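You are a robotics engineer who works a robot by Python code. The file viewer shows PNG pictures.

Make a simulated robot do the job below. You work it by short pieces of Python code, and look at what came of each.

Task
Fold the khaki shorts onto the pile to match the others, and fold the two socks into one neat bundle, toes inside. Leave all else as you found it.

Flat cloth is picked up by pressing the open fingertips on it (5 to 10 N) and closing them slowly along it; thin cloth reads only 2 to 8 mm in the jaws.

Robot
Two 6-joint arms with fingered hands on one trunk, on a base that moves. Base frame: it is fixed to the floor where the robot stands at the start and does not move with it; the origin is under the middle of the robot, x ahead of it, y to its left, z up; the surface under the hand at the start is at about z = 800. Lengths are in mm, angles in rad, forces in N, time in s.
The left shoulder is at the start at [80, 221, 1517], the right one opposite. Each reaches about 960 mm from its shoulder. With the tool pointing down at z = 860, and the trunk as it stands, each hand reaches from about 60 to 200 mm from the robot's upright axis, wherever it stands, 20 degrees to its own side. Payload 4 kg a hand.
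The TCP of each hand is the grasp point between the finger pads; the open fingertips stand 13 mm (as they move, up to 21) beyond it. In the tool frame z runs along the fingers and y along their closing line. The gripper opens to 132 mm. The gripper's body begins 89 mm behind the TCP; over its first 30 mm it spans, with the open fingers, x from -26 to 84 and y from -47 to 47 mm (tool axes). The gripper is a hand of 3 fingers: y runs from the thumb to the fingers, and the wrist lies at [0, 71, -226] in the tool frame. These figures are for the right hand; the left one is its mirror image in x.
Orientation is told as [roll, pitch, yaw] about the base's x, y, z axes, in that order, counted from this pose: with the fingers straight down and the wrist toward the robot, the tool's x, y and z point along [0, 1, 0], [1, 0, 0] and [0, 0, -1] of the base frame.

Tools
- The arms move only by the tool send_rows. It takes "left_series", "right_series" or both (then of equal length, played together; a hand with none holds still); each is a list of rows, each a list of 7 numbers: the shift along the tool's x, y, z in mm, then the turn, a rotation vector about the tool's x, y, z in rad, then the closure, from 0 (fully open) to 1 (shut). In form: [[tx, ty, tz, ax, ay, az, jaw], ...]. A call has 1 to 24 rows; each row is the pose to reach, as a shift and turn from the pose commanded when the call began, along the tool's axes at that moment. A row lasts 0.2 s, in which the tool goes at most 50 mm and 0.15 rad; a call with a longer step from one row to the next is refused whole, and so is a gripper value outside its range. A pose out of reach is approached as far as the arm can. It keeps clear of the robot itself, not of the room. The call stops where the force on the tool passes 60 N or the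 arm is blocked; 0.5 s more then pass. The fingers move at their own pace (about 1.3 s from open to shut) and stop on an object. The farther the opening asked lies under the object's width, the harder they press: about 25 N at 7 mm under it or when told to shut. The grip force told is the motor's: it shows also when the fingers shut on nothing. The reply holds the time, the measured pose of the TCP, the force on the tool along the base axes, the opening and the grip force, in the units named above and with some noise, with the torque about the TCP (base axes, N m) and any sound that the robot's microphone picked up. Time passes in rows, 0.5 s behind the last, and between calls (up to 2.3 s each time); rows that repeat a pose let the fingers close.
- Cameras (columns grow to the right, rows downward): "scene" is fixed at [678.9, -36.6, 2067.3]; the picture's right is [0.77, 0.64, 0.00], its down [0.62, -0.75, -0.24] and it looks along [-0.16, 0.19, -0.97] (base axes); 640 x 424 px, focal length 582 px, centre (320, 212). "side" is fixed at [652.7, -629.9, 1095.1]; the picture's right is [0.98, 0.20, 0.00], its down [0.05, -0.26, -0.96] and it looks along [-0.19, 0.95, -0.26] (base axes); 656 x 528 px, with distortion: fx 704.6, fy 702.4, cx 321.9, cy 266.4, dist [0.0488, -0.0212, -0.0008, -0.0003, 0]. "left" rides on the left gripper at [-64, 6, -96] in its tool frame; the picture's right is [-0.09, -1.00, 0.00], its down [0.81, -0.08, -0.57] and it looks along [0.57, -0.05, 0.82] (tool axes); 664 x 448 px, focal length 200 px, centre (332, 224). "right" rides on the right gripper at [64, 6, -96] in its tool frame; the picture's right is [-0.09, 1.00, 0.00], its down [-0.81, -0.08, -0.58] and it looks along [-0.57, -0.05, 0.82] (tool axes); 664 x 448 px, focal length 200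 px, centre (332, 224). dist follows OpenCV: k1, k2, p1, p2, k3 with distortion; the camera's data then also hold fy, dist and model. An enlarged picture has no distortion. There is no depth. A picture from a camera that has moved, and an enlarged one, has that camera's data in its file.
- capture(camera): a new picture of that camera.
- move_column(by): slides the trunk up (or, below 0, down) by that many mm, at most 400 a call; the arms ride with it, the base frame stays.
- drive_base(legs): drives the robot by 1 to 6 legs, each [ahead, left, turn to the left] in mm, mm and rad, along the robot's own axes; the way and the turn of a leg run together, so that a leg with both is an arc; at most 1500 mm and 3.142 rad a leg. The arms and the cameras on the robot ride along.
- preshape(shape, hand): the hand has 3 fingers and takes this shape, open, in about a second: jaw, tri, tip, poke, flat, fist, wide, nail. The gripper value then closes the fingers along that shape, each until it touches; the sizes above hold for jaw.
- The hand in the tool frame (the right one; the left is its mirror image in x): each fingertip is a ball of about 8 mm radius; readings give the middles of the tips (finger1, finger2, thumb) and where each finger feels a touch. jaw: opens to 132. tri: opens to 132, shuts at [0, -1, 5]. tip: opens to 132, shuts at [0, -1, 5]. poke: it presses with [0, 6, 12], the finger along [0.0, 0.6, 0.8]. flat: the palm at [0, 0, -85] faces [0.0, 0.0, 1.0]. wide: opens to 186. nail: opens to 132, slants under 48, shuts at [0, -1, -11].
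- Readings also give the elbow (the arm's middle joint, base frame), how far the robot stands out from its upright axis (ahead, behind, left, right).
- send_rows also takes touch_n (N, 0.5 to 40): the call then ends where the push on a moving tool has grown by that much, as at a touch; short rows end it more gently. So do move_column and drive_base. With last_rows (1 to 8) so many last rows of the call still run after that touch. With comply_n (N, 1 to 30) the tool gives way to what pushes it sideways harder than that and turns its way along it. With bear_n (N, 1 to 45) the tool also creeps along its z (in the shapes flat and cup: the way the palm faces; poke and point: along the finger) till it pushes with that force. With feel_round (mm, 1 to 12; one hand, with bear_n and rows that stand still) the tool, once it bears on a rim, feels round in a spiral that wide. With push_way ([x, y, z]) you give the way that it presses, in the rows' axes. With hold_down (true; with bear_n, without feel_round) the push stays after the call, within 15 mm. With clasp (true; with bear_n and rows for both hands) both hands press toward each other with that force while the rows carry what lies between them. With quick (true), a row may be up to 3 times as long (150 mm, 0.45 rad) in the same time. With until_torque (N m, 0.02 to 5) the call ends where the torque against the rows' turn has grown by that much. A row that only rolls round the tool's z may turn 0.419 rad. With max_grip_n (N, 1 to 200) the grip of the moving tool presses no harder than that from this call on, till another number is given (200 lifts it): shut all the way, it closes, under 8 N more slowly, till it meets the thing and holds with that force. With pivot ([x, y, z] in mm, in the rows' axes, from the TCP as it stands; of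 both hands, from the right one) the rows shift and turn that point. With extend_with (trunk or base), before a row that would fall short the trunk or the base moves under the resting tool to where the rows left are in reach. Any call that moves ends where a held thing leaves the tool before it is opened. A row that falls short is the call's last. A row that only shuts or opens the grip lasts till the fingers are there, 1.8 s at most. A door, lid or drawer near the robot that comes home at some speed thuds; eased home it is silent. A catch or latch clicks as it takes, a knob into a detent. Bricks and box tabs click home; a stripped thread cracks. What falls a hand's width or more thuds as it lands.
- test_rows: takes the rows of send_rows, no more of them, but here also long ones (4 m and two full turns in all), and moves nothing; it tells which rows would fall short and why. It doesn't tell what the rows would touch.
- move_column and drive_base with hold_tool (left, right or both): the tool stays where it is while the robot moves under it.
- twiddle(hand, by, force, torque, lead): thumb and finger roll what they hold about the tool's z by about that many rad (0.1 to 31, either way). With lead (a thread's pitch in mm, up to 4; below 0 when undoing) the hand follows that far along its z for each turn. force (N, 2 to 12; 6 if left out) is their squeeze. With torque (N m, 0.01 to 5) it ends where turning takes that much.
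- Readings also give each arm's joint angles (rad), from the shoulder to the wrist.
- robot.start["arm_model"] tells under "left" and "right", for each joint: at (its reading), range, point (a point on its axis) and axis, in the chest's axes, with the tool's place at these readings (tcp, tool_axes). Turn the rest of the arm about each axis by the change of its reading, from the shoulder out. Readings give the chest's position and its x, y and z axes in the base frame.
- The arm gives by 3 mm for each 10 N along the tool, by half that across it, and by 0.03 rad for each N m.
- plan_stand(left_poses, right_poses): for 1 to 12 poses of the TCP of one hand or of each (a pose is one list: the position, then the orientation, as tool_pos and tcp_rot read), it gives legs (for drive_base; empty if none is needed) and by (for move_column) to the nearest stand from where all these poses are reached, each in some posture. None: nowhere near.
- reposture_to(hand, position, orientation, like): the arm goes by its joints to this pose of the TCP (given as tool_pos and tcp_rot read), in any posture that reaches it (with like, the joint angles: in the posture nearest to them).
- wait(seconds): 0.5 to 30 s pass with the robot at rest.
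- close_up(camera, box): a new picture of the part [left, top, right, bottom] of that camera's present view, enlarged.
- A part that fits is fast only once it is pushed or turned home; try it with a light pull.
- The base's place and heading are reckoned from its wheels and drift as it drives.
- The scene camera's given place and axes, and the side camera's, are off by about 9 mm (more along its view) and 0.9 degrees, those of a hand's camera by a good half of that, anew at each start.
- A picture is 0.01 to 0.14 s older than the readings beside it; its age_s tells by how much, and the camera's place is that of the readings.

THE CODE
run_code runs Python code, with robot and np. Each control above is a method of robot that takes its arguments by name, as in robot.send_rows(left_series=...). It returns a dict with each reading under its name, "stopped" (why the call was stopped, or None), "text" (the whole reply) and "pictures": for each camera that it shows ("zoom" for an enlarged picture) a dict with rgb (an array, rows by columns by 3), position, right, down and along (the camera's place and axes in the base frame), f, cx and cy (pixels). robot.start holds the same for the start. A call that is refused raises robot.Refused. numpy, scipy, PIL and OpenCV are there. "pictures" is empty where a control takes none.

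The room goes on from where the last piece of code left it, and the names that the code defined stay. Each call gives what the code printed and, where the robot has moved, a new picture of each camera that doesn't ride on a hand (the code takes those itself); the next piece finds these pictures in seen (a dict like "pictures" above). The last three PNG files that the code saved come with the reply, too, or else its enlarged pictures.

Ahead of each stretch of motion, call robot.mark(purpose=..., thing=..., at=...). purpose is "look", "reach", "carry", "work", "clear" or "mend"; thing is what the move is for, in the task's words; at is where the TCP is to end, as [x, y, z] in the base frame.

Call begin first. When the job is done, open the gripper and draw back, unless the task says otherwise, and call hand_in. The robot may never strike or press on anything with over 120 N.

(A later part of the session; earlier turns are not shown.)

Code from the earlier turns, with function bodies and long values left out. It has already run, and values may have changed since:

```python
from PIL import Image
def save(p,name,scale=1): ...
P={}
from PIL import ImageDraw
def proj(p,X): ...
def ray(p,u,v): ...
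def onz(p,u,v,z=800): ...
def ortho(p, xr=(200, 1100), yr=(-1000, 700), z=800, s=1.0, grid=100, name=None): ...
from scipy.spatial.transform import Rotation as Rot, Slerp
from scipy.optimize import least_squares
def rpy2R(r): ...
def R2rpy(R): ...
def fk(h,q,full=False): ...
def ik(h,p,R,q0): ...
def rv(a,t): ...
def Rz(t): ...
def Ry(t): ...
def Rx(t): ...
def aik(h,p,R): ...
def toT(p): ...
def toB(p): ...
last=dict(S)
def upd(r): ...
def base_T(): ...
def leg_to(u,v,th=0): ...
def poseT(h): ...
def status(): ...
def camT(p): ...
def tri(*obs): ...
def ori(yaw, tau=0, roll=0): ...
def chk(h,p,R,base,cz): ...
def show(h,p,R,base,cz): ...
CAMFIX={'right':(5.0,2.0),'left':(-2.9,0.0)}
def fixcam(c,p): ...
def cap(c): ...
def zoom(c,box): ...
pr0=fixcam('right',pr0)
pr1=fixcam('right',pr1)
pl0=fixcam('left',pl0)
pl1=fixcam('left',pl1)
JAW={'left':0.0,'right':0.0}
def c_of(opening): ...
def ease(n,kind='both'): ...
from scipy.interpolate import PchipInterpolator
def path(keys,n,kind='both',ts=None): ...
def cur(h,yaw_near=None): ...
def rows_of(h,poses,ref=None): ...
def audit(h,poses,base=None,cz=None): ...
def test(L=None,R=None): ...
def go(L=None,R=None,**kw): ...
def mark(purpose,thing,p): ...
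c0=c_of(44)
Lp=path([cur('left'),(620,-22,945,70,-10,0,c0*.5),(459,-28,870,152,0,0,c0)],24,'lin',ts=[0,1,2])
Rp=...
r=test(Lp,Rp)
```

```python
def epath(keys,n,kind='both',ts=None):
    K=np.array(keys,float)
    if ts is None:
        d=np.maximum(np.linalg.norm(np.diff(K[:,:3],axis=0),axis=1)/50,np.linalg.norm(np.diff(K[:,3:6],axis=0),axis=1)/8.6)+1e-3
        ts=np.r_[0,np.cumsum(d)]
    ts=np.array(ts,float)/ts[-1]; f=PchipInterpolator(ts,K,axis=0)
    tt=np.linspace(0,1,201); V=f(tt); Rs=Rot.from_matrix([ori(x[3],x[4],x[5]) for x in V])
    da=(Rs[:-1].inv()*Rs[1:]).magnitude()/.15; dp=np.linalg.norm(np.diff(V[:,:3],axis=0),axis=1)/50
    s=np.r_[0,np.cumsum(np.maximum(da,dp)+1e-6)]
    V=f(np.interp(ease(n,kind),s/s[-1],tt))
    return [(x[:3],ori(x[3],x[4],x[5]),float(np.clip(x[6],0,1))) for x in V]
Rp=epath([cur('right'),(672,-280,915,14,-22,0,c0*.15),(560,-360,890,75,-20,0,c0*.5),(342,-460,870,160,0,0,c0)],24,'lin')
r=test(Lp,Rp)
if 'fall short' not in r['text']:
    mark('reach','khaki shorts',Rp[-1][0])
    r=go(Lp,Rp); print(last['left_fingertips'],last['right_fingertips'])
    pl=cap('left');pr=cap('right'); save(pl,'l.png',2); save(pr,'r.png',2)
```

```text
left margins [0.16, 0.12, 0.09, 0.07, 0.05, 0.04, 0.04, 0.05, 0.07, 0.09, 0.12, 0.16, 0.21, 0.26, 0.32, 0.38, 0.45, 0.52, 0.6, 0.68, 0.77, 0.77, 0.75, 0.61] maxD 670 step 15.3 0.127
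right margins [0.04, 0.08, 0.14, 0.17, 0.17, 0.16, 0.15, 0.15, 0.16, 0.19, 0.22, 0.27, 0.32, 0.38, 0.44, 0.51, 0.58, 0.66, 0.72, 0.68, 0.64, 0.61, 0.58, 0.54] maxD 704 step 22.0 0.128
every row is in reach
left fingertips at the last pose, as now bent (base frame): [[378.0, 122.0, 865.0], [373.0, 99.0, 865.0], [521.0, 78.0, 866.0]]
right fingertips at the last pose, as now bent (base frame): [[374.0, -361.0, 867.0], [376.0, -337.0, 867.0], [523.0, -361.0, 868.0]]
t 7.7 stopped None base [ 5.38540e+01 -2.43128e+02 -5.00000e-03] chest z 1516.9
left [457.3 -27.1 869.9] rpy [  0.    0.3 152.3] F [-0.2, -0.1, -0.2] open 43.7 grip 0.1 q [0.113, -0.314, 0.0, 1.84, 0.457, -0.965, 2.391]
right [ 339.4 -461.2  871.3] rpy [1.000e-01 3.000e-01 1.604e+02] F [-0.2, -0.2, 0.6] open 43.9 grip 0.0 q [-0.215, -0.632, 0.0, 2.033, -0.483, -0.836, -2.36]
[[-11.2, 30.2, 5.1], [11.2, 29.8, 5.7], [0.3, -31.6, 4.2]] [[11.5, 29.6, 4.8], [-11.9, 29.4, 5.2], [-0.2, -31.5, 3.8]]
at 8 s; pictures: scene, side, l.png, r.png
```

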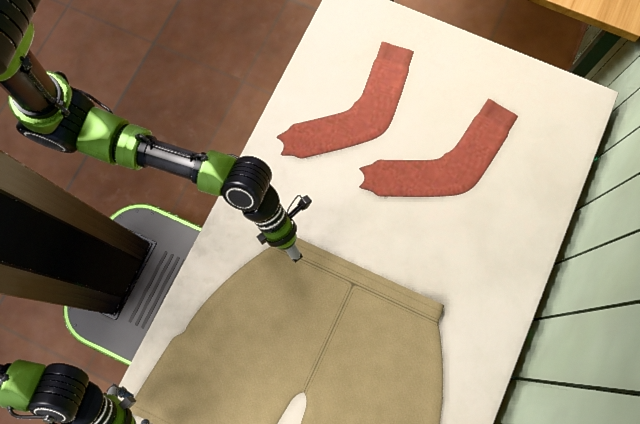

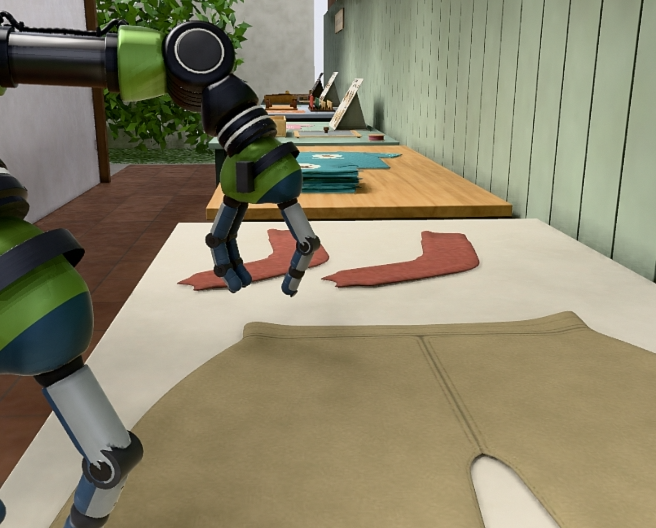

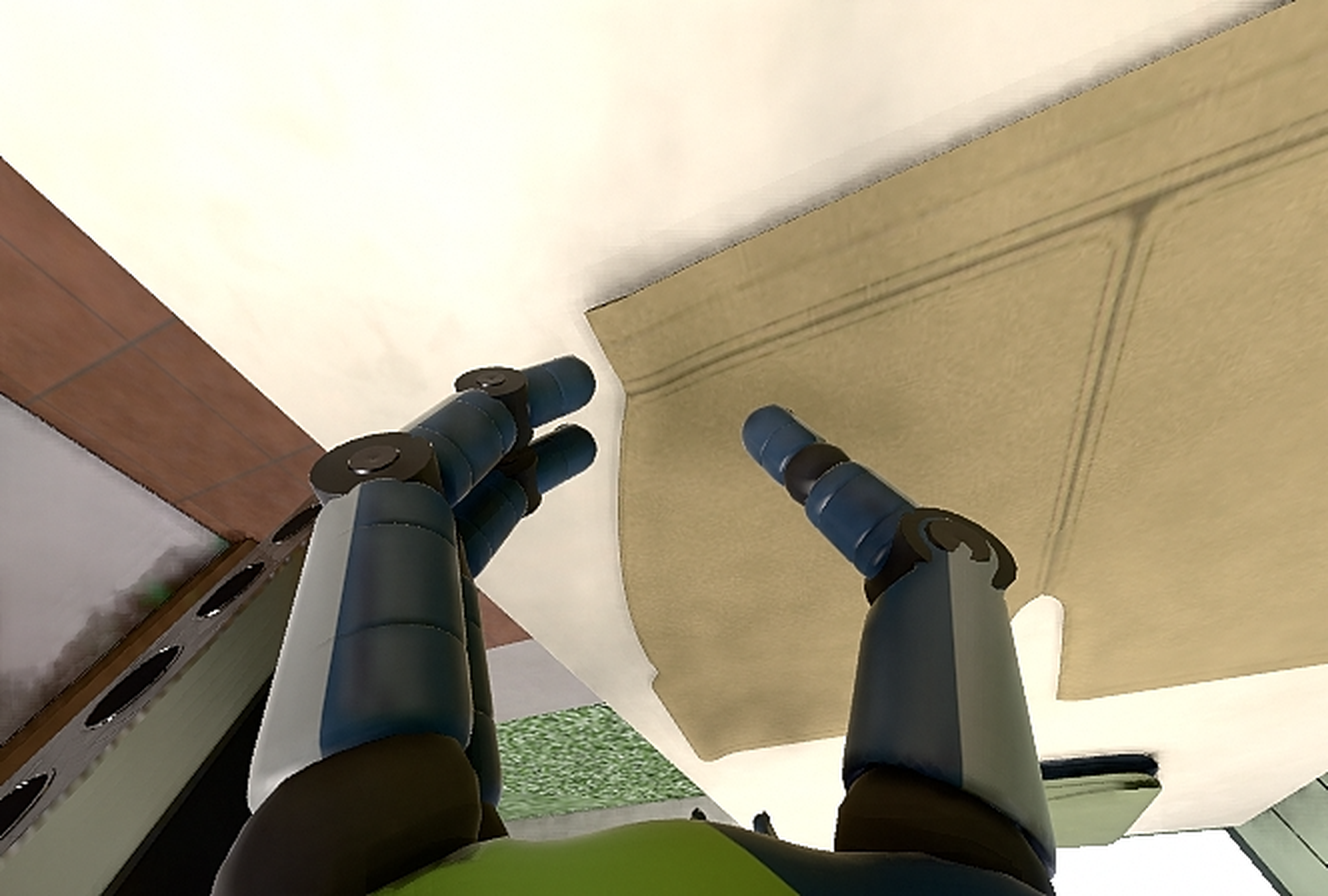

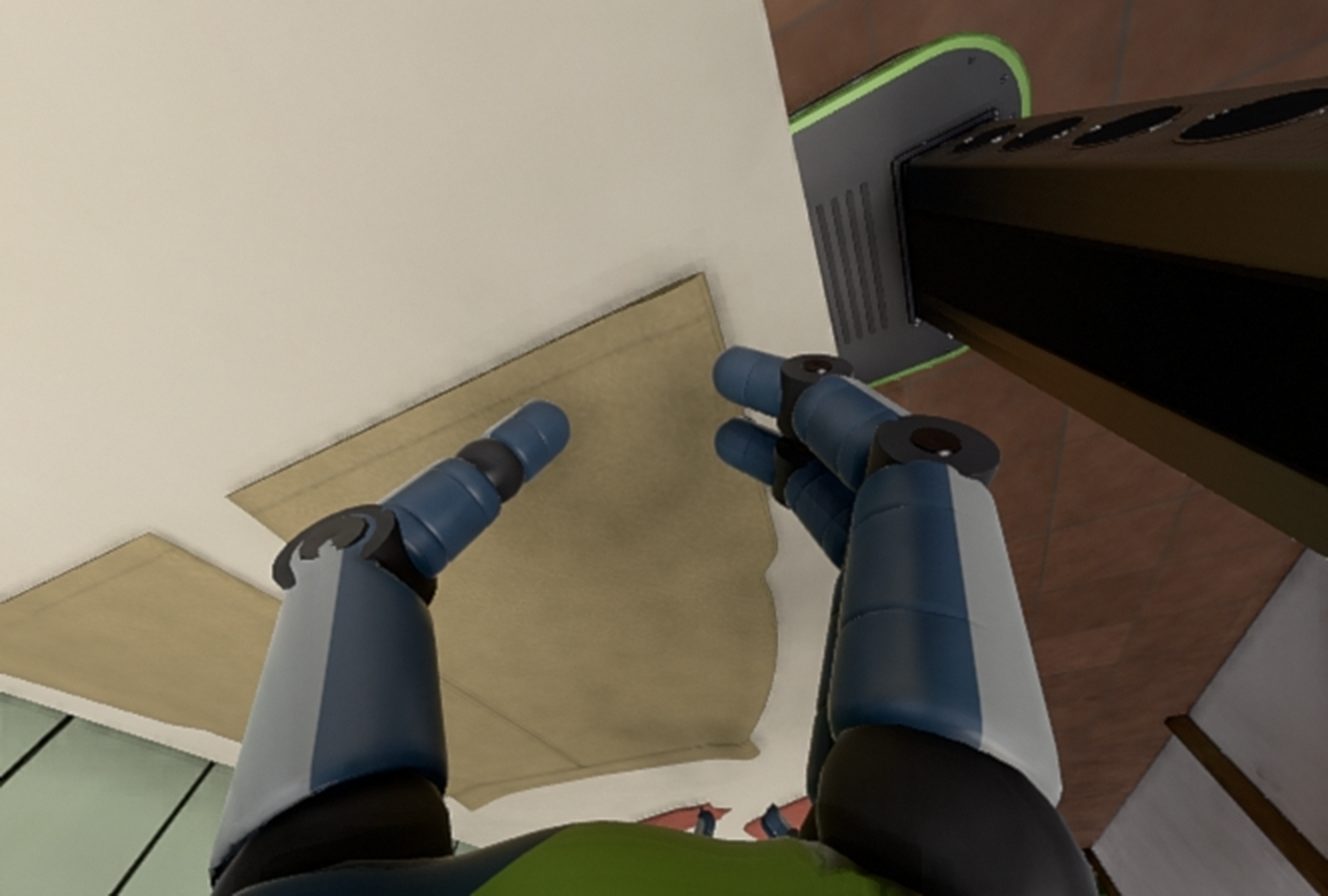

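```python
def tipsT(h):
    p,R=poseT(h); return [p+R@np.array(t) for t in last[h+'_fingertips']]
def orth_tips(p,h,xr,yr,z=803,s=3,name=None,grid=20,extra=()):
    I=ortho(p,xr=xr,yr=yr,z=z,s=s,grid=grid); D=ImageDraw.Draw(I)
    for t in (tipsT(h) if h else [])+list(extra):
        c=(yr[1]-t[1])*s; r=(xr[1]-t[0])*s; D.ellipse([c-8*s,r-8*s,c+8*s,r+8*s],outline=(255,0,0))
    if name: I.save(name)
    return I
a=orth_tips(pl,'left',(360,600),(-140,60)); b=orth_tips(pr,'right',(250,490),(-560,-360))
def hcat(ims,name):
    W=sum(i.width for i in ims);H=max(i.height for i in ims);O=Image.new('RGB',(W,H));x=0
    for i in ims: O.paste(i,(x,0)); x+=i.width
    O.save(name)
hcat([a,b],'o1.png')
z=zoom('left',[270,120,390,200]); save(z,'z.png',1.6)
z=zoom('right',[290,110,400,184]); save(z,'z2.png',1.6)
print('W1',tri((pl,587/2,313/2),(pr0,205/2,54/2)),'W1b',tri((pl,626/2,395/2),(pr0,283/2,160/2)),'H1',tri((pr,703/2,273/2),(pr0,537/2,639/2)),'H1i',tri((pr,228/2,496/2),(pr0,766/2,582/2),(pr1,598/2,545/2)),'seamT',tri((pl,1138/2,211/2),(pl0,1158/2,95/2),(pl1,1152/2,331/2)))
```

```text
W1 (array([434. ,   1.5, 809.3]), [0.1, 0.1]) W1b (array([430.9, -38.6, 805.2]), [0.3, 0.3]) H1 (array([ 313.7, -479.6,  806.1]), [3.3, 3.3]) H1i (array([ 589.7, -479. ,  803.2]), [4.0, 3.2, 1.9]) seamT (array([630.6, -47.4, 801.9]), [3.4, 3.7, 1.1])
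at 8 s; pictures: o1.png, z.png, z2.png
```

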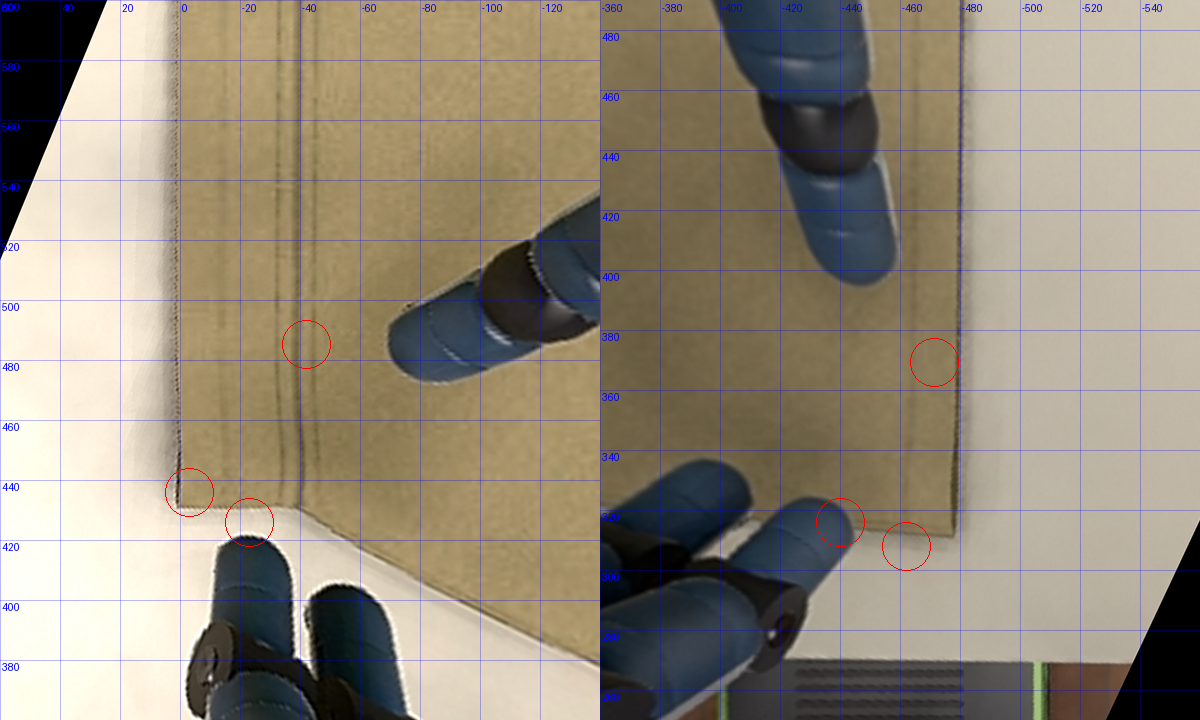

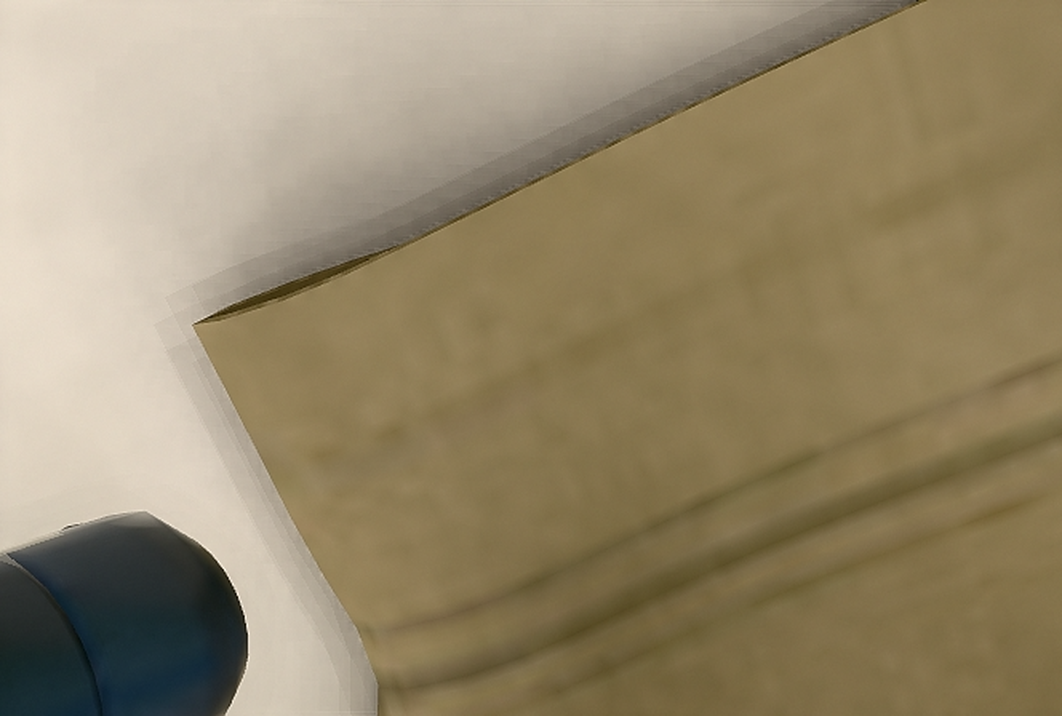

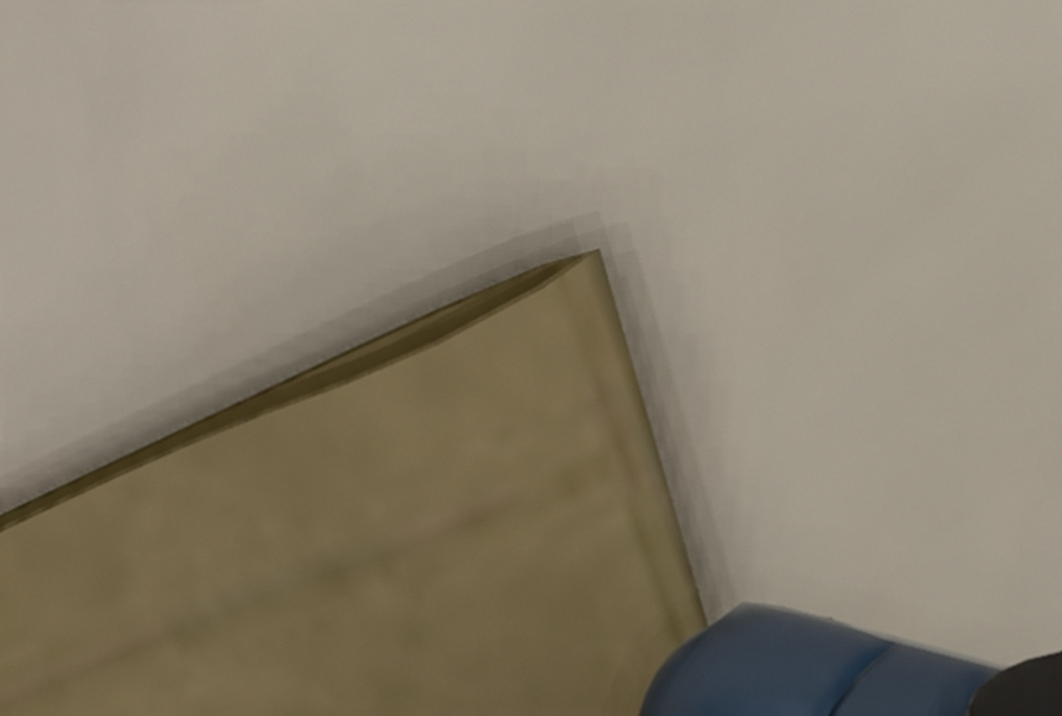

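```python
cl=cur('left',152);cr=cur('right',160)
Lp=epath([cl,(453.5,-37,845,152,0,0,c0),(453.5,-37,808,152,0,0,c0)],12,'lin')
Rp=epath([cr,(338,-445,845,162,0,0,c0),(338,-445,808,162,0,0,c0)],12,'lin')
mark('reach','khaki shorts',(338,-445,815))
r=go(Lp,Rp,touch_n=3); print(r['text'])
```

```text
t 11.0 stopped stopped in row 12 (left hand): the force on the tool changed by as much as was asked; the commanded pose now lies on the row's line, as far along as the tool got base [ 5.38800e+01 -2.43031e+02 -5.00000e-03] chest z 1515.8
left [454.8 -37.9 816.4] rpy [-1.000e-01  1.000e-01  1.517e+02] F [-0.7, 0.0, 1.3] open 43.9 grip 0.0 q [0.077, -0.291, 0.0, 1.665, 0.497, -0.819, 2.332]
right [ 339.  -444.6  816.1] rpy [-2.000e-01 -1.000e-01  1.615e+02] F [-0.4, -0.4, 2.8] open 43.3 grip 0.1 q [-0.3, -0.574, 0.0, 1.84, -0.578, -0.75, -2.194]
time_s: 11.0
left_tool_pos: [448.7, 83.5, 816.4]
left_tcp_rot: [-0.001, 0.001, 2.915]
left_force: [-0.7, 0.0, 1.3]
left_ft_torque: [0.01, 0.04, 0.01]
left_opening: 43.9
left_finger_force: 0.0
left_shape: jaw
left_fingertips: [[-11.2, 30.2, 5.1], [11.2, 29.8, 5.7], [0.3, -31.6, 4.2]]
left_joint angles: [0.077, -0.291, 0.0, 1.665, 0.497, -0.819, 2.332]
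left_elbow: [69.1, -10.7, 1146.6]
right_tool_pos: [444.3, -339.4, 816.1]
right_tcp_rot: [-0.004, -0.001, 3.086]
right_force: [-0.4, -0.4, 2.8]
right_ft_torque: [-0.03, 0.03, -0.01]
right_opening: 43.3
right_finger_force: 0.1
right_shape: jaw
right_fingertips: [[12.4, 30.6, 5.8], [-12.7, 31.0, 4.7], [-0.2, -31.5, 3.8]]
right_joint angles: [-0.3, -0.574, 0.0, 1.84, -0.578, -0.75, -2.194]
right_elbow: [104.7, -506.9, 1181.8]
left joints allow a turn about the tool's z of: [2.094, -0.349]
right joints allow a turn about the tool's z of: [2.094, -0.175]
trunk travel left (down, up): [-770.0, 70.0]
robot x, y, heading: [116.1, -220.2, 0.262]
stands out: [465.0, 290.0, 301.0, 336.0]
chest position: [118.2, -219.0, 1515.8]
chest axes: [[0.9648, 0.2631, -0.001], [-0.2631, 0.9648, -0.0002], [0.0009, 0.0004, 1.0]]
stopped in row 12 (left hand): the force on the tool changed by as much as was asked; the commanded pose now lies on the row's line, as far along as the tool got
at 11 s; pictures: scene, side
```

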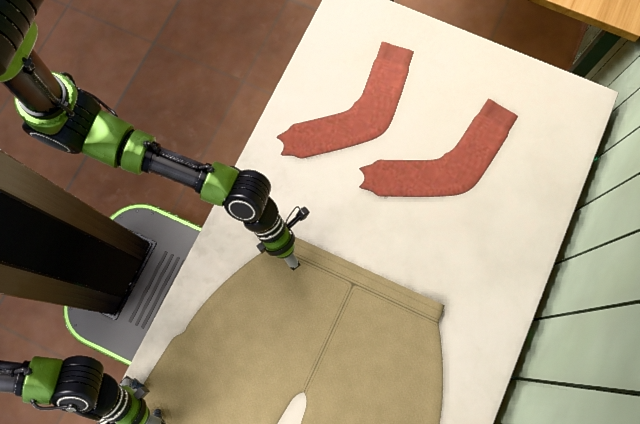

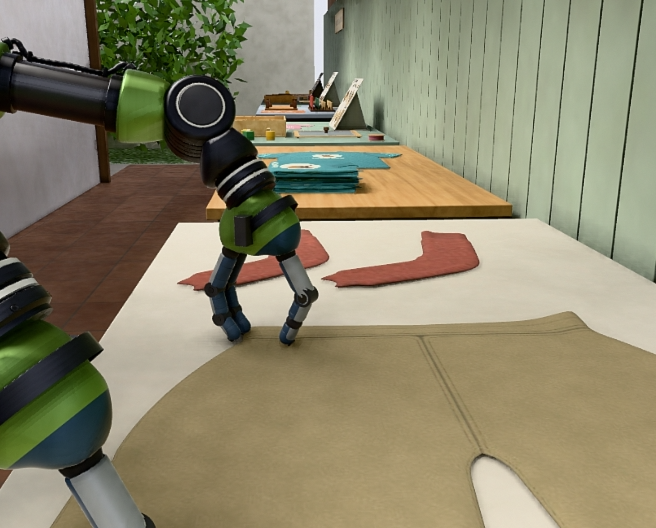

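```python
def pinch_rows(o0,n=13,pre=4,post=3,shift=-0.5):
    """shift: TCP shift along tool y per mm closed (-0.5 thumb still, +0.5 fingers still)"""
    rows=[[0,0,0,0,0,0,c_of(o0)] for _ in range(pre)]
    for i in range(1,n+1):
        o=o0*(1-i/n); rows.append([0,shift*(o0-max(o,4)),0,0,0,0,c_of(o)])
    rows+= [list(rows[-1]) for _ in range(post)]
    return [[float(x) for x in r] for r in rows]
mark('work','khaki shorts',(357,-451,815))
r=upd(robot.send_rows(left_series=pinch_rows(44),right_series=pinch_rows(44),bear_n=7)); JAW['left']=JAW['right']=1.0
status(); print(r['text'])
pl=zoom('left',[220,110,460,272]);pr=zoom('right',[210,110,450,272]); save(pl,'l.png',1.5); save(pr,'r.png',1.5)
```

```text
t 15.5 stopped None base [ 5.38800e+01 -2.43031e+02 -5.00000e-03] chest z 1517.5
left [471.  -47.  811.8] rpy [-2.000e-01 -1.000e-01  1.517e+02] F [-0.8, -0.5, 7.4] open 12.0 grip 24.9 q [0.035, -0.243, 0.0, 1.611, 0.464, -0.798, 2.382]
right [ 357.  -449.4  813. ] rpy [-2.000e-01 -1.000e-01  1.615e+02] F [-1.1, 0.3, 6.1] open 11.8 grip 25.0 q [-0.23, -0.529, 0.0, 1.805, -0.527, -0.726, -2.29]
time_s: 15.5
left_tool_pos: [466.7, 78.9, 811.8]
left_tcp_rot: [-0.004, -0.001, 2.914]
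left_force: [-0.8, -0.5, 7.4]
left_mean force: [-2.4, 0.09, 7.29]
left_ft_torque: [0.05, 0.0, 0.0]
left_opening: 12.0
left_finger_force: 24.9
left_shape: jaw
left_fingertips: [[-11.9, 8.3, 1.7], [11.8, 8.6, 2.9], [-0.5, -6.0, -0.2]]
left_joint angles: [0.035, -0.243, 0.0, 1.611, 0.464, -0.798, 2.382]
left_elbow: [84.2, -2.5, 1143.5]
right_tool_pos: [462.9, -339.3, 813.0]
right_tcp_rot: [-0.004, -0.001, 3.086]
right_force: [-1.1, 0.3, 6.1]
right_mean force: [-1.95, 0.72, 7.67]
right_ft_torque: [-0.04, 0.02, 0.03]
right_opening: 11.8
right_finger_force: 25.0
right_shape: jaw
right_fingertips: [[11.7, 7.9, 1.5], [-11.8, 8.2, 2.2], [-0.5, -5.8, 0.0]]
right_joint angles: [-0.23, -0.529, 0.0, 1.805, -0.527, -0.726, -2.29]
right_elbow: [116.3, -488.4, 1173.0]
left joints allow a turn about the tool's z of: [2.269, -0.349]
right joints allow a turn about the tool's z of: [2.269, -0.175]
trunk travel left (down, up): [-770.0, 70.0]
robot x, y, heading: [116.1, -220.2, 0.262]
stands out: [471.0, 290.0, 295.0, 317.0]
chest position: [115.3, -221.1, 1517.5]
chest axes: [[0.9648, 0.2631, 0.0007], [-0.2631, 0.9648, -0.0001], [-0.0007, -0.0001, 1.0]]
at 15 s; pictures: scene, side, l.png, r.png
```

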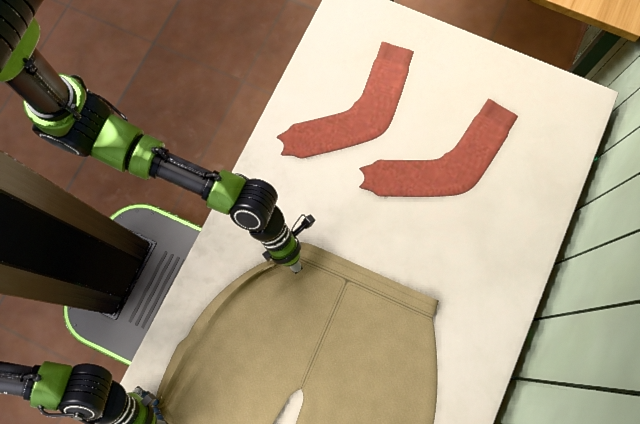

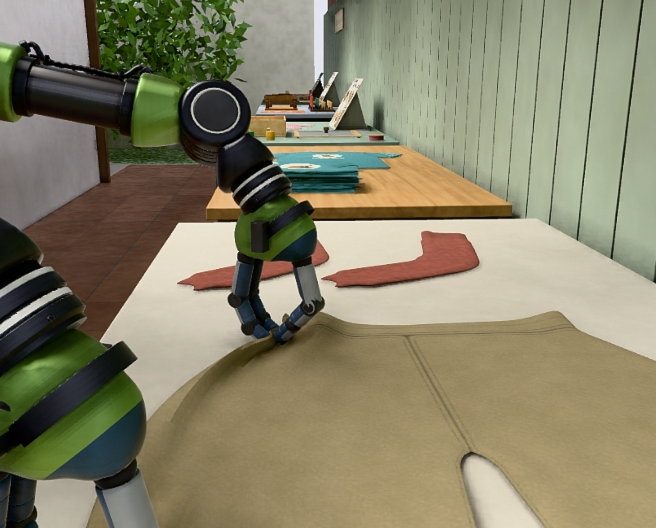

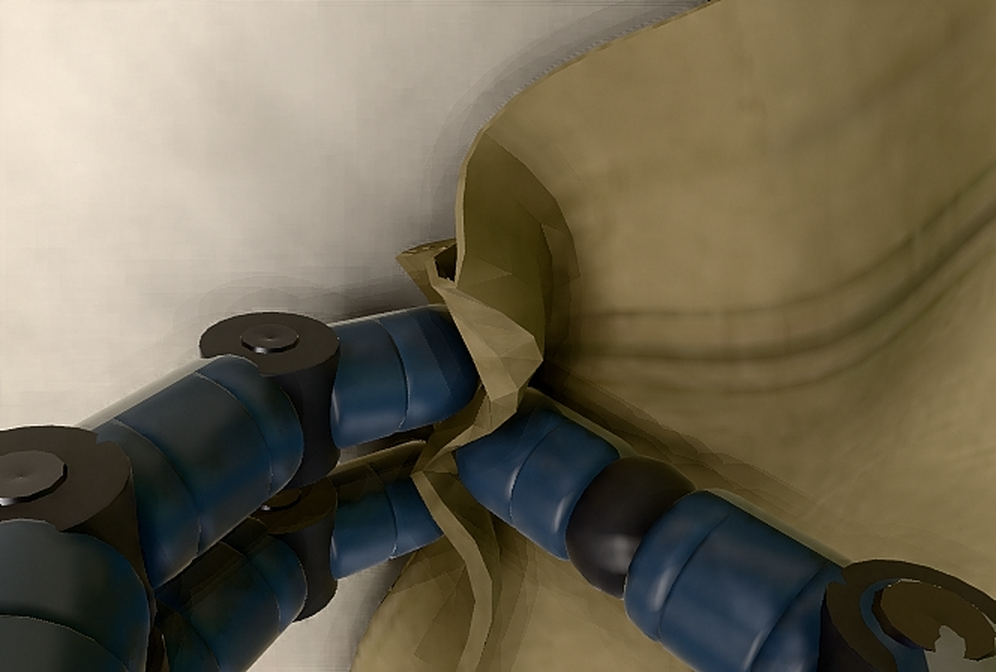

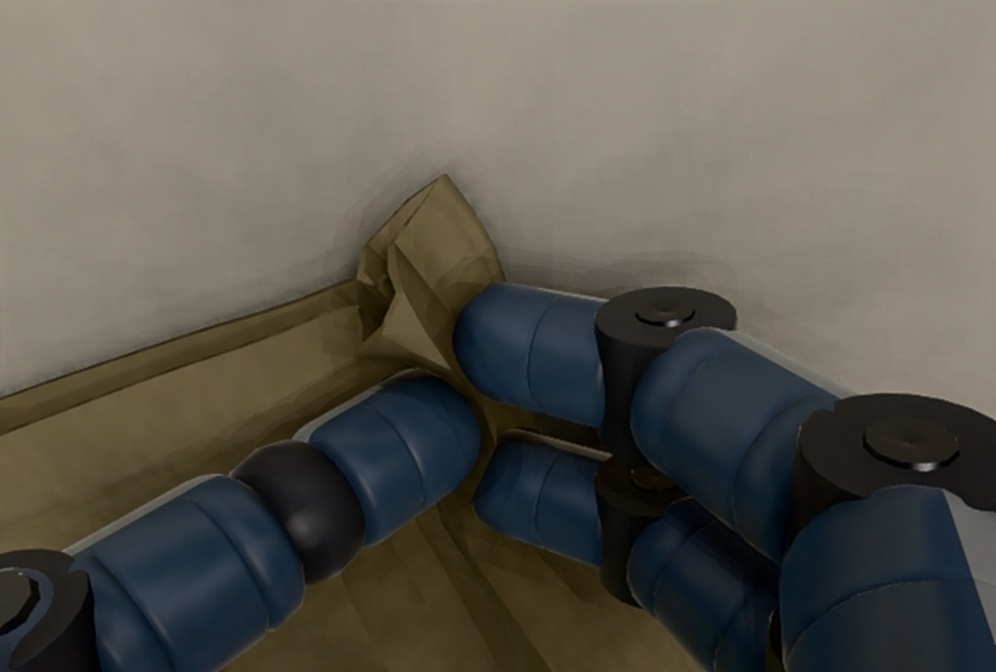

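```python
cl=cur('left',152);cr=cur('right',160)
def add(c,du=0,dv=0,dz=0,yaw=None,tau=None,roll=0,jaw=None):
    return (c[0]+du,c[1]+dv,c[2]+dz,c[3] if yaw is None else yaw,c[4] if tau is None else tau,roll,c[6] if jaw is None else jaw)
Lp=epath([cl,add(cl,-2,0,15,tau=2),add(cl,-25,0,48,tau=10)],6,'both')
Rp=epath([cr,add(cr,-2,0,15,tau=2),add(cr,-25,0,48,tau=10)],6,'both')
mark('work','khaki shorts',Rp[-1][0])
r=go(Lp,Rp); print(last['left_fingertips'],last['right_fingertips'])
pl=cap('left');pr=cap('right'); save(pl,'l.png',1.5); save(pr,'r.png',1.5)
```

```text
t 17.2 stopped None base [ 5.38540e+01 -2.43128e+02 -5.00000e-03] chest z 1516.0
left [447.2 -46.4 856.1] rpy [  4.9  -8.8 151.3] F [0.9, -0.7, -1.6] open 11.3 grip 25.0 q [0.04, -0.236, 0.0, 1.761, 0.37, -1.107, 2.543]
right [ 331.6 -450.5  859.3] rpy [  3.2  -9.8 161.4] F [0.1, 0.9, -1.2] open 8.8 grip 24.4 q [-0.213, -0.532, 0.0, 1.974, -0.351, -1.025, -2.51]
[[-11.9, 8.3, 1.7], [11.8, 8.6, 2.9], [-0.5, -6.0, -0.2]] [[11.6, 8.4, 2.5], [-12.1, 7.1, 2.7], [-0.5, -5.8, 0.0]]
at 17 s; pictures: scene, side, l.png, r.png
```

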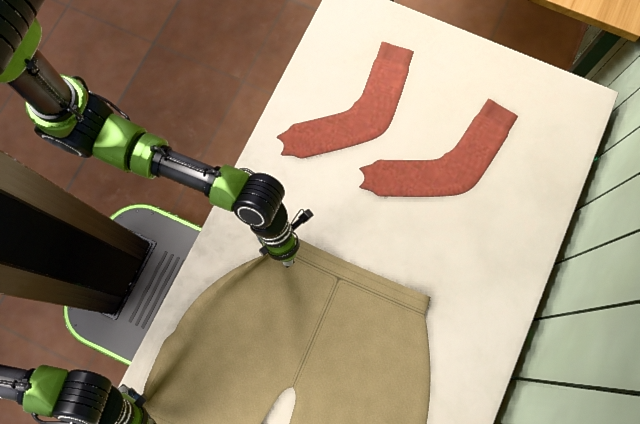

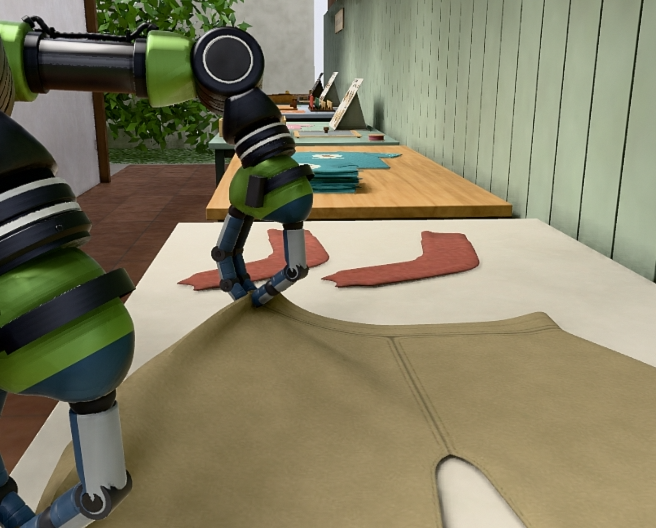

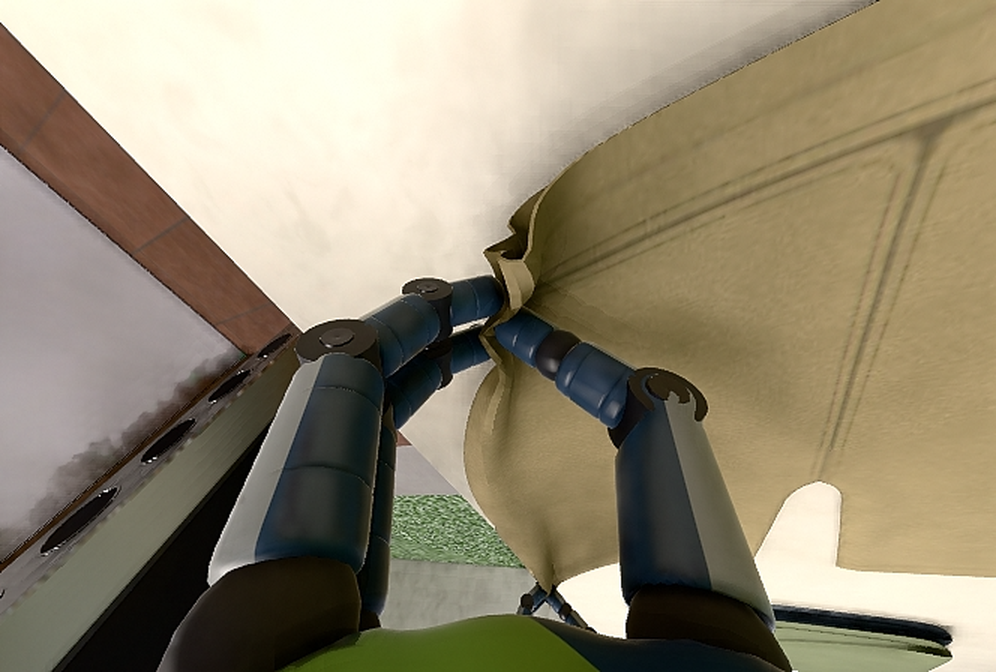

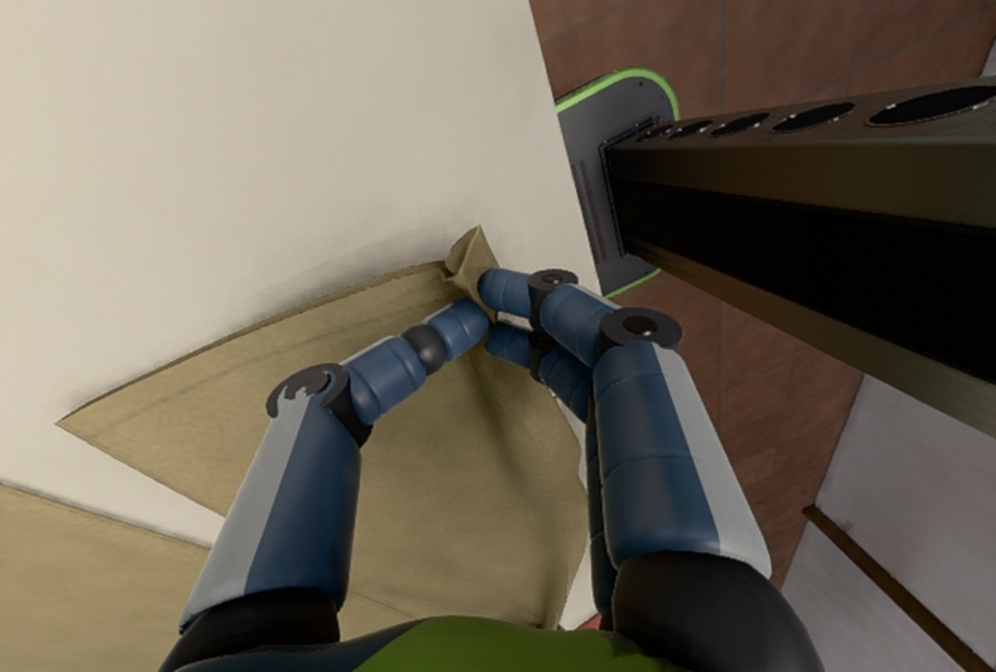

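```python
cl=cur('left',152);cr=cur('right',160)
ts=[0,1.0,1.45,2.0,2.4]
Lp=path([cl,(300,-46,875,152,33,0,1),(303,-46,905,152,36,0,1),(330,-46,928,152,36,0,1),(355,-46,935,152,36,0,1)],20,'both',ts=ts)
Rp=path([cr,(186,-450,885,160,33,0,1),(198,-450,945,160,35,0,1),(280,-450,1005,160,30,0,1),(340,-450,1018,160,28,0,1)],20,'both',ts=ts)
print(np.round([np.linalg.norm(a[0]-b[0]) for a,b in zip(Lp,Rp)]))
r=test(Lp,Rp)
if 'fall short' not in r['text']:
    mark('work','khaki shorts',Rp[-1][0])
    r=go(Lp,Rp)
    pl=cap('left');pr=cap('right'); save(pl,'l.png',1.5); save(pr,'r.png',1.5)
```

```text
[420. 420. 421. 421. 420. 420. 420. 420. 420. 420. 419. 419. 418. 416.
 415. 414. 413. 413. 413. 413.]
left margins [0.45, 0.43, 0.42, 0.4, 0.38, 0.36, 0.34, 0.33, 0.32, 0.3, 0.28, 0.27, 0.27, 0.26, 0.25, 0.24, 0.24, 0.24, 0.24, 0.24] maxD 515 step 27.2 0.067
right margins [0.48, 0.48, 0.48, 0.49, 0.5, 0.5, 0.48, 0.48, 0.47, 0.42, 0.35, 0.3, 0.26, 0.23, 0.22, 0.21, 0.19, 0.18, 0.18, 0.17] maxD 457 step 31.4 0.068
every row is in reach
left fingertips at the last pose, as now bent (base frame): [[347.0, 62.0, 936.0], [343.0, 39.0, 942.0], [359.0, 47.0, 934.0]]
right fingertips at the last pose, as now bent (base frame): [[438.0, -355.0, 1020.0], [440.0, -332.0, 1016.0], [452.0, -345.0, 1015.0]]
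t 22.5 stopped None base [ 5.38800e+01 -2.43031e+02 -5.00000e-03] chest z 1516.0
left [353.7 -46.2 936.5] rpy [ 19.1 -31.3 146.7] F [0.5, -1.2, -0.8] open 10.1 grip 24.6 q [0.037, -0.216, 0.0, 1.937, 0.311, -1.717, 2.765]
right [ 339.7 -448.7 1016.4] rpy [ 10.6 -26.4 157.5] F [-0.7, 0.6, -1.1] open 8.7 grip 25.1 q [-0.159, -0.298, 0.0, 2.274, -0.258, -1.829, -2.777]
at 22 s; pictures: scene, side, l.png, r.png
```

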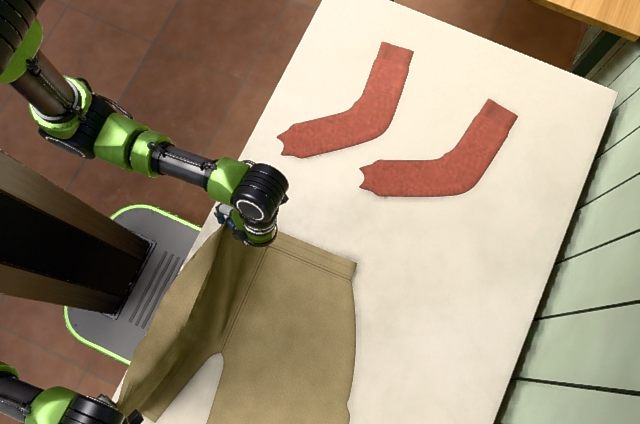

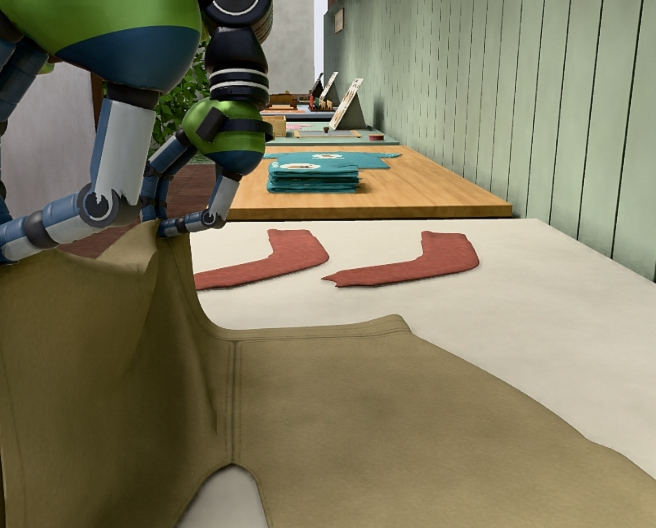

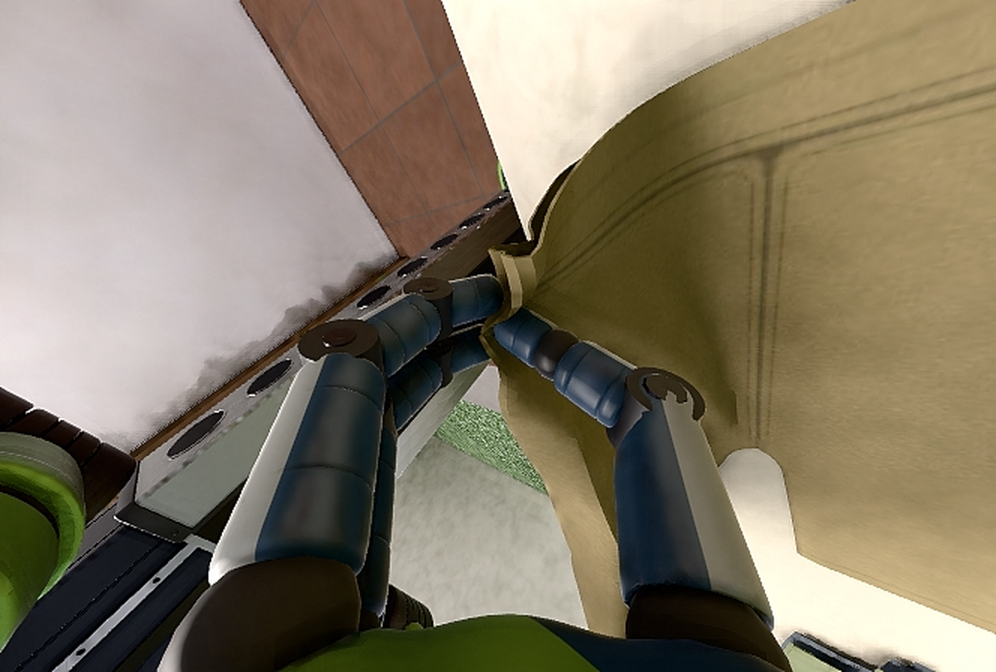

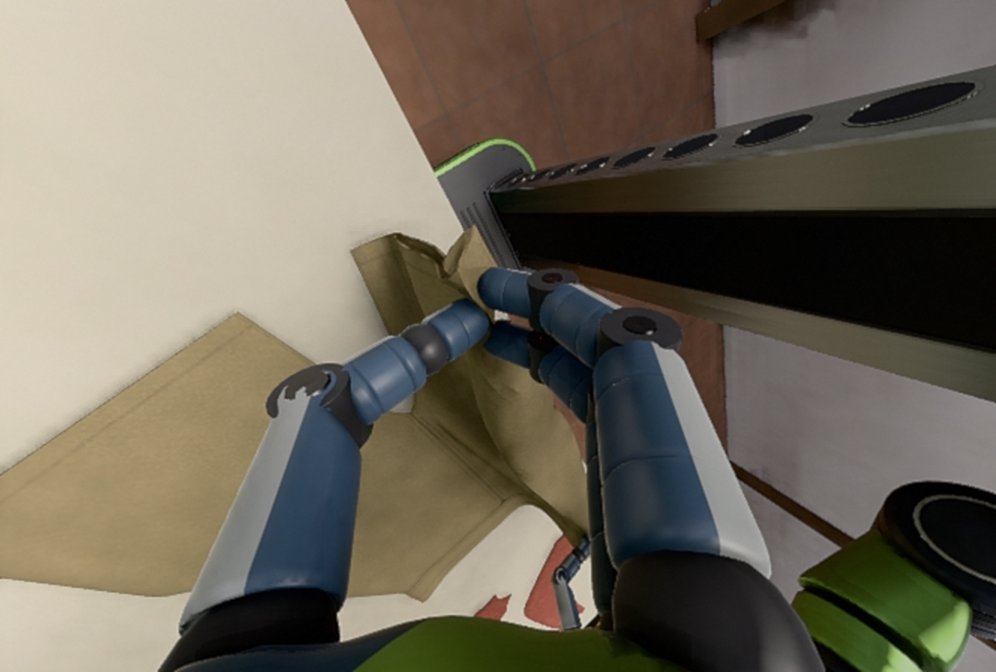

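```python
sc0=camT(P['scene']); sd0=camT(P['side'])
GT=dict(W1=(432,1,806),W2=(829,0,806),crotch=(630,-287,803),H1=(312,-479,804),T=(630.5,-43,804))
print('W2',tri((pl0,699/2,264/2),(pl1,734/2,323/2)),onz(pl0,699/2,264/2,806),onz(pl1,734/2,323/2,806))
print('far-left corner',onz(pl0,638/2,692/2,800),onz(pl1,571/2,649/2,800))
obs={'scene':dict(W1=(279.5,230),W2=(444,304.5),crotch=(303.5,392.5),H1=(127.5,411),T=(352,285)),
     'side':dict(W1=(245,323),W2=(573,311),crotch=(484,454),T=(421,336))}
def warp(p,x):
    q=dict(p); R=Rot.from_rotvec(x[3:6]).as_matrix(); q['position']=p['position']+x[:3]
    for k in ['right','down','along']: q[k]=R@p[k]
    return q
shared={'scene':{'cFL':(618,92.5),'sA':(281.5,155),'sB':(360,186.5)},'side':{'cFL':(536,218),'sA':(194.5,290.5),'sB':(336.5,286.5)}}
def res(x):
    out=[]
    for i,(n,p) in enumerate((('scene',sc0),('side',sd0))):
        q=warp(p,x[6*i:6*i+6])
        for k,uv in obs[n].items():
            e,z=proj(q,GT[k]); out+=list((e-uv)/(0.8+2.0*q['f']/z))
        for j,(k,uv) in enumerate(shared[n].items()):
            e,z=proj(q,[x[12+2*j],x[13+2*j],800 if j==0 else 803]); out+=list((e-uv)/1.0)
        out+=list(x[6*i:6*i+3]/7)+list(x[6*i+3:6*i+6]/.012)
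    return np.array(out)
s=least_squares(res,np.r_[np.zeros(12),1010,630,360,165,555,165]); print(np.round(s.x,3),np.round(res(s.x),1))
FIX={'scene':s.x[:6],'side':s.x[6:12]}
def fixcam(c,p):
    if c in CAMFIX:
        p=dict(p); p['position']=p['position']+CAMFIX[c][0]*p['right']+CAMFIX[c][1]*p['down']; return p
    return warp(p,FIX[c])
sc=cap('scene')
a=ortho(sc,xr=(240,860),yr=(-540,80),z=803,s=1.2,grid=50); b=ortho(pr,xr=(240,860),yr=(-540,80),z=803,s=1.2,grid=50); hcat([a,b],'o1.png')
sd=cap('side')
print('W2 side',onz(sd,402,316,808),'scene',onz(sc,356,262,808),'H2i',onz(pr,238/1.5,312/1.5,803),onz(pl,799/1.5,553/1.5,803),'hem pt',onz(pr,0,474/1.5,803),'seam pt',onz(pr,0,578/1.5,803),'W2 r',onz(pr,422/1.5,600/1.5,806))
```

```text
W2 (array([821.6, -11.9, 826. ]), [0.4, 0.4]) [830.34470769 -10.68990189 806.        ] [828.02293691  -5.44522592 806.        ]
far-left corner [1008.86801638  604.92100531  800.        ] [1007.06675739  604.9113343   800.        ]
[-1.195000e+00  1.187000e+00  4.058000e+00  0.000000e+00  1.000000e-02
  2.000000e-03  2.067000e+00  4.000000e-02 -4.691000e+00  0.000000e+00
  3.000000e-03 -9.000000e-03  1.018129e+03  6.332420e+02  3.595740e+02
  1.621900e+02  5.563340e+02  1.670680e+02] [-0.4 -0.4  0.6  0.   0.8 -0.9 -0.6  0.6  0.3 -0.3  0.1  0.3 -0.6 -0.2
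 -0.   0.4 -0.2  0.2  0.6  0.   0.9  0.2 -0.4  1.6  1.1  2.8 -0.2 -1.8
 -0.6  0.3 -0.2 -0.6  0.3 -0.1 -0.1 -0.7  0.3  0.  -0.7  0.   0.3 -0.7]
W2 side [621.77232561  17.94818622 808.        ] scene [617.69122743   4.72382571 808.        ] H2i [ 479.19525222 -481.45109545  803.        ] [ 476.53033995 -464.53157143  803.        ] hem pt [ 680.23490323 -470.26675481  803.        ] seam pt [ 759.93037613 -403.54332423  803.        ] W2 r [619.61779604   7.45938986 806.        ]
at 22 s; pictures: o1.png
```

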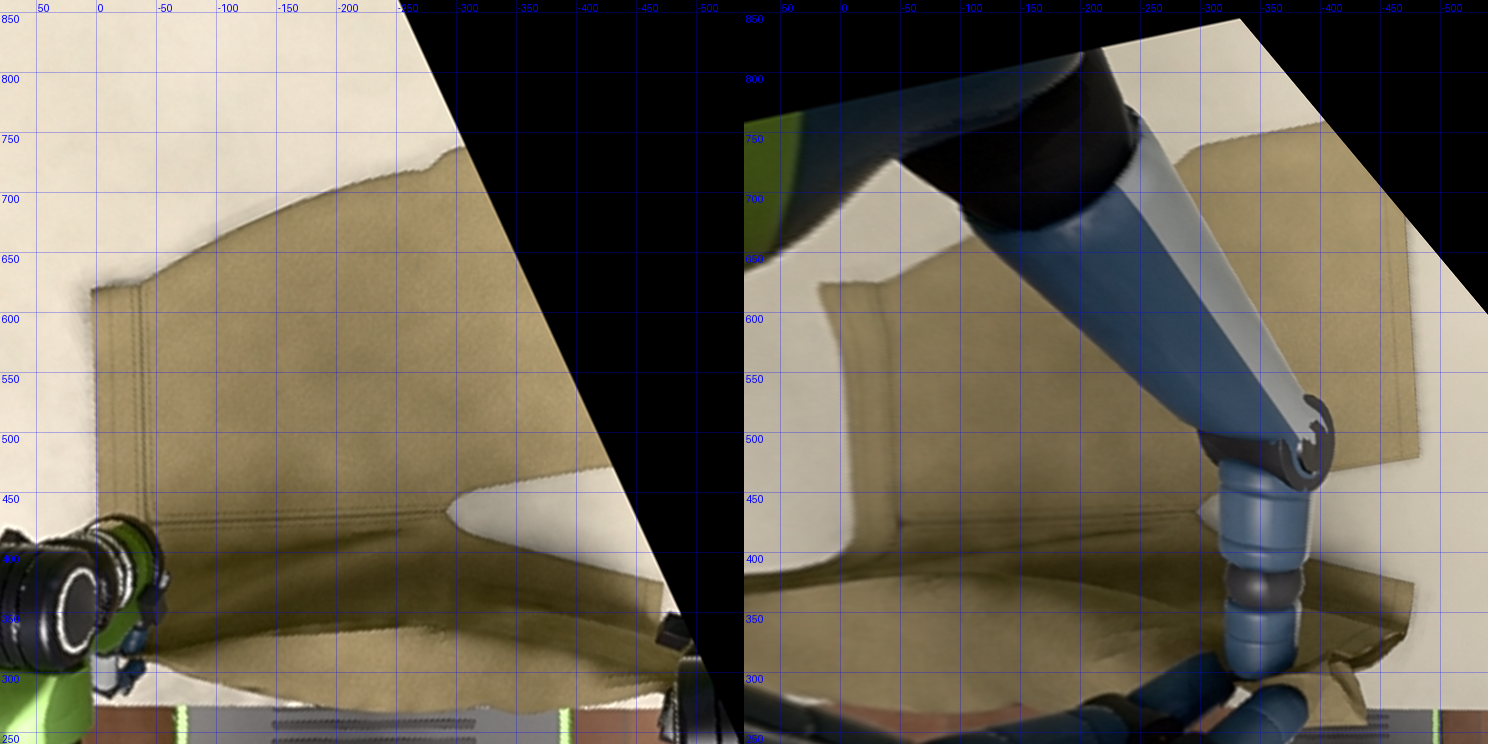

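```python
leg=leg_to(194,-243); print(leg)
mark('work','khaki shorts',(480,-449,1016))
r=upd(robot.drive_base(legs=[leg])); status(); print(last['stands out'])
pl=cap('left');pr=cap('right'); save(pl,'l.png',1.5); save(pr,'r.png',1.5)
sc=cap('scene')
a=ortho(sc,xr=(240,860),yr=(-540,80),z=803,s=1.2,grid=50); b=ortho(pr,xr=(240,860),yr=(-540,80),z=803,s=1.2,grid=50); hcat([a,b],'o1.png')
```

```text
[140.11935469435238, 0.38398230935852407, 0.005035375555132449]
t 24.4 stopped None base [ 1.96313e+02 -2.44985e+02  8.00000e-03] chest z 1516.9
left [494.7 -44.1 935.5] rpy [ 19.1 -31.5 147.1] F [0.0, -0.1, -0.2] open 10.1 grip 25.0 q [0.035, -0.215, 0.0, 1.936, 0.311, -1.717, 2.766]
right [ 484.1 -446.4 1017.2] rpy [ 10.5 -26.1 157.8] F [-0.9, 1.3, -0.4] open 8.7 grip 24.6 q [-0.159, -0.3, 0.0, 2.278, -0.258, -1.826, -2.775]
[423.0, 290.0, 295.0, 303.0]
at 25 s; pictures: scene, side, l.png, r.png, o1.png
```

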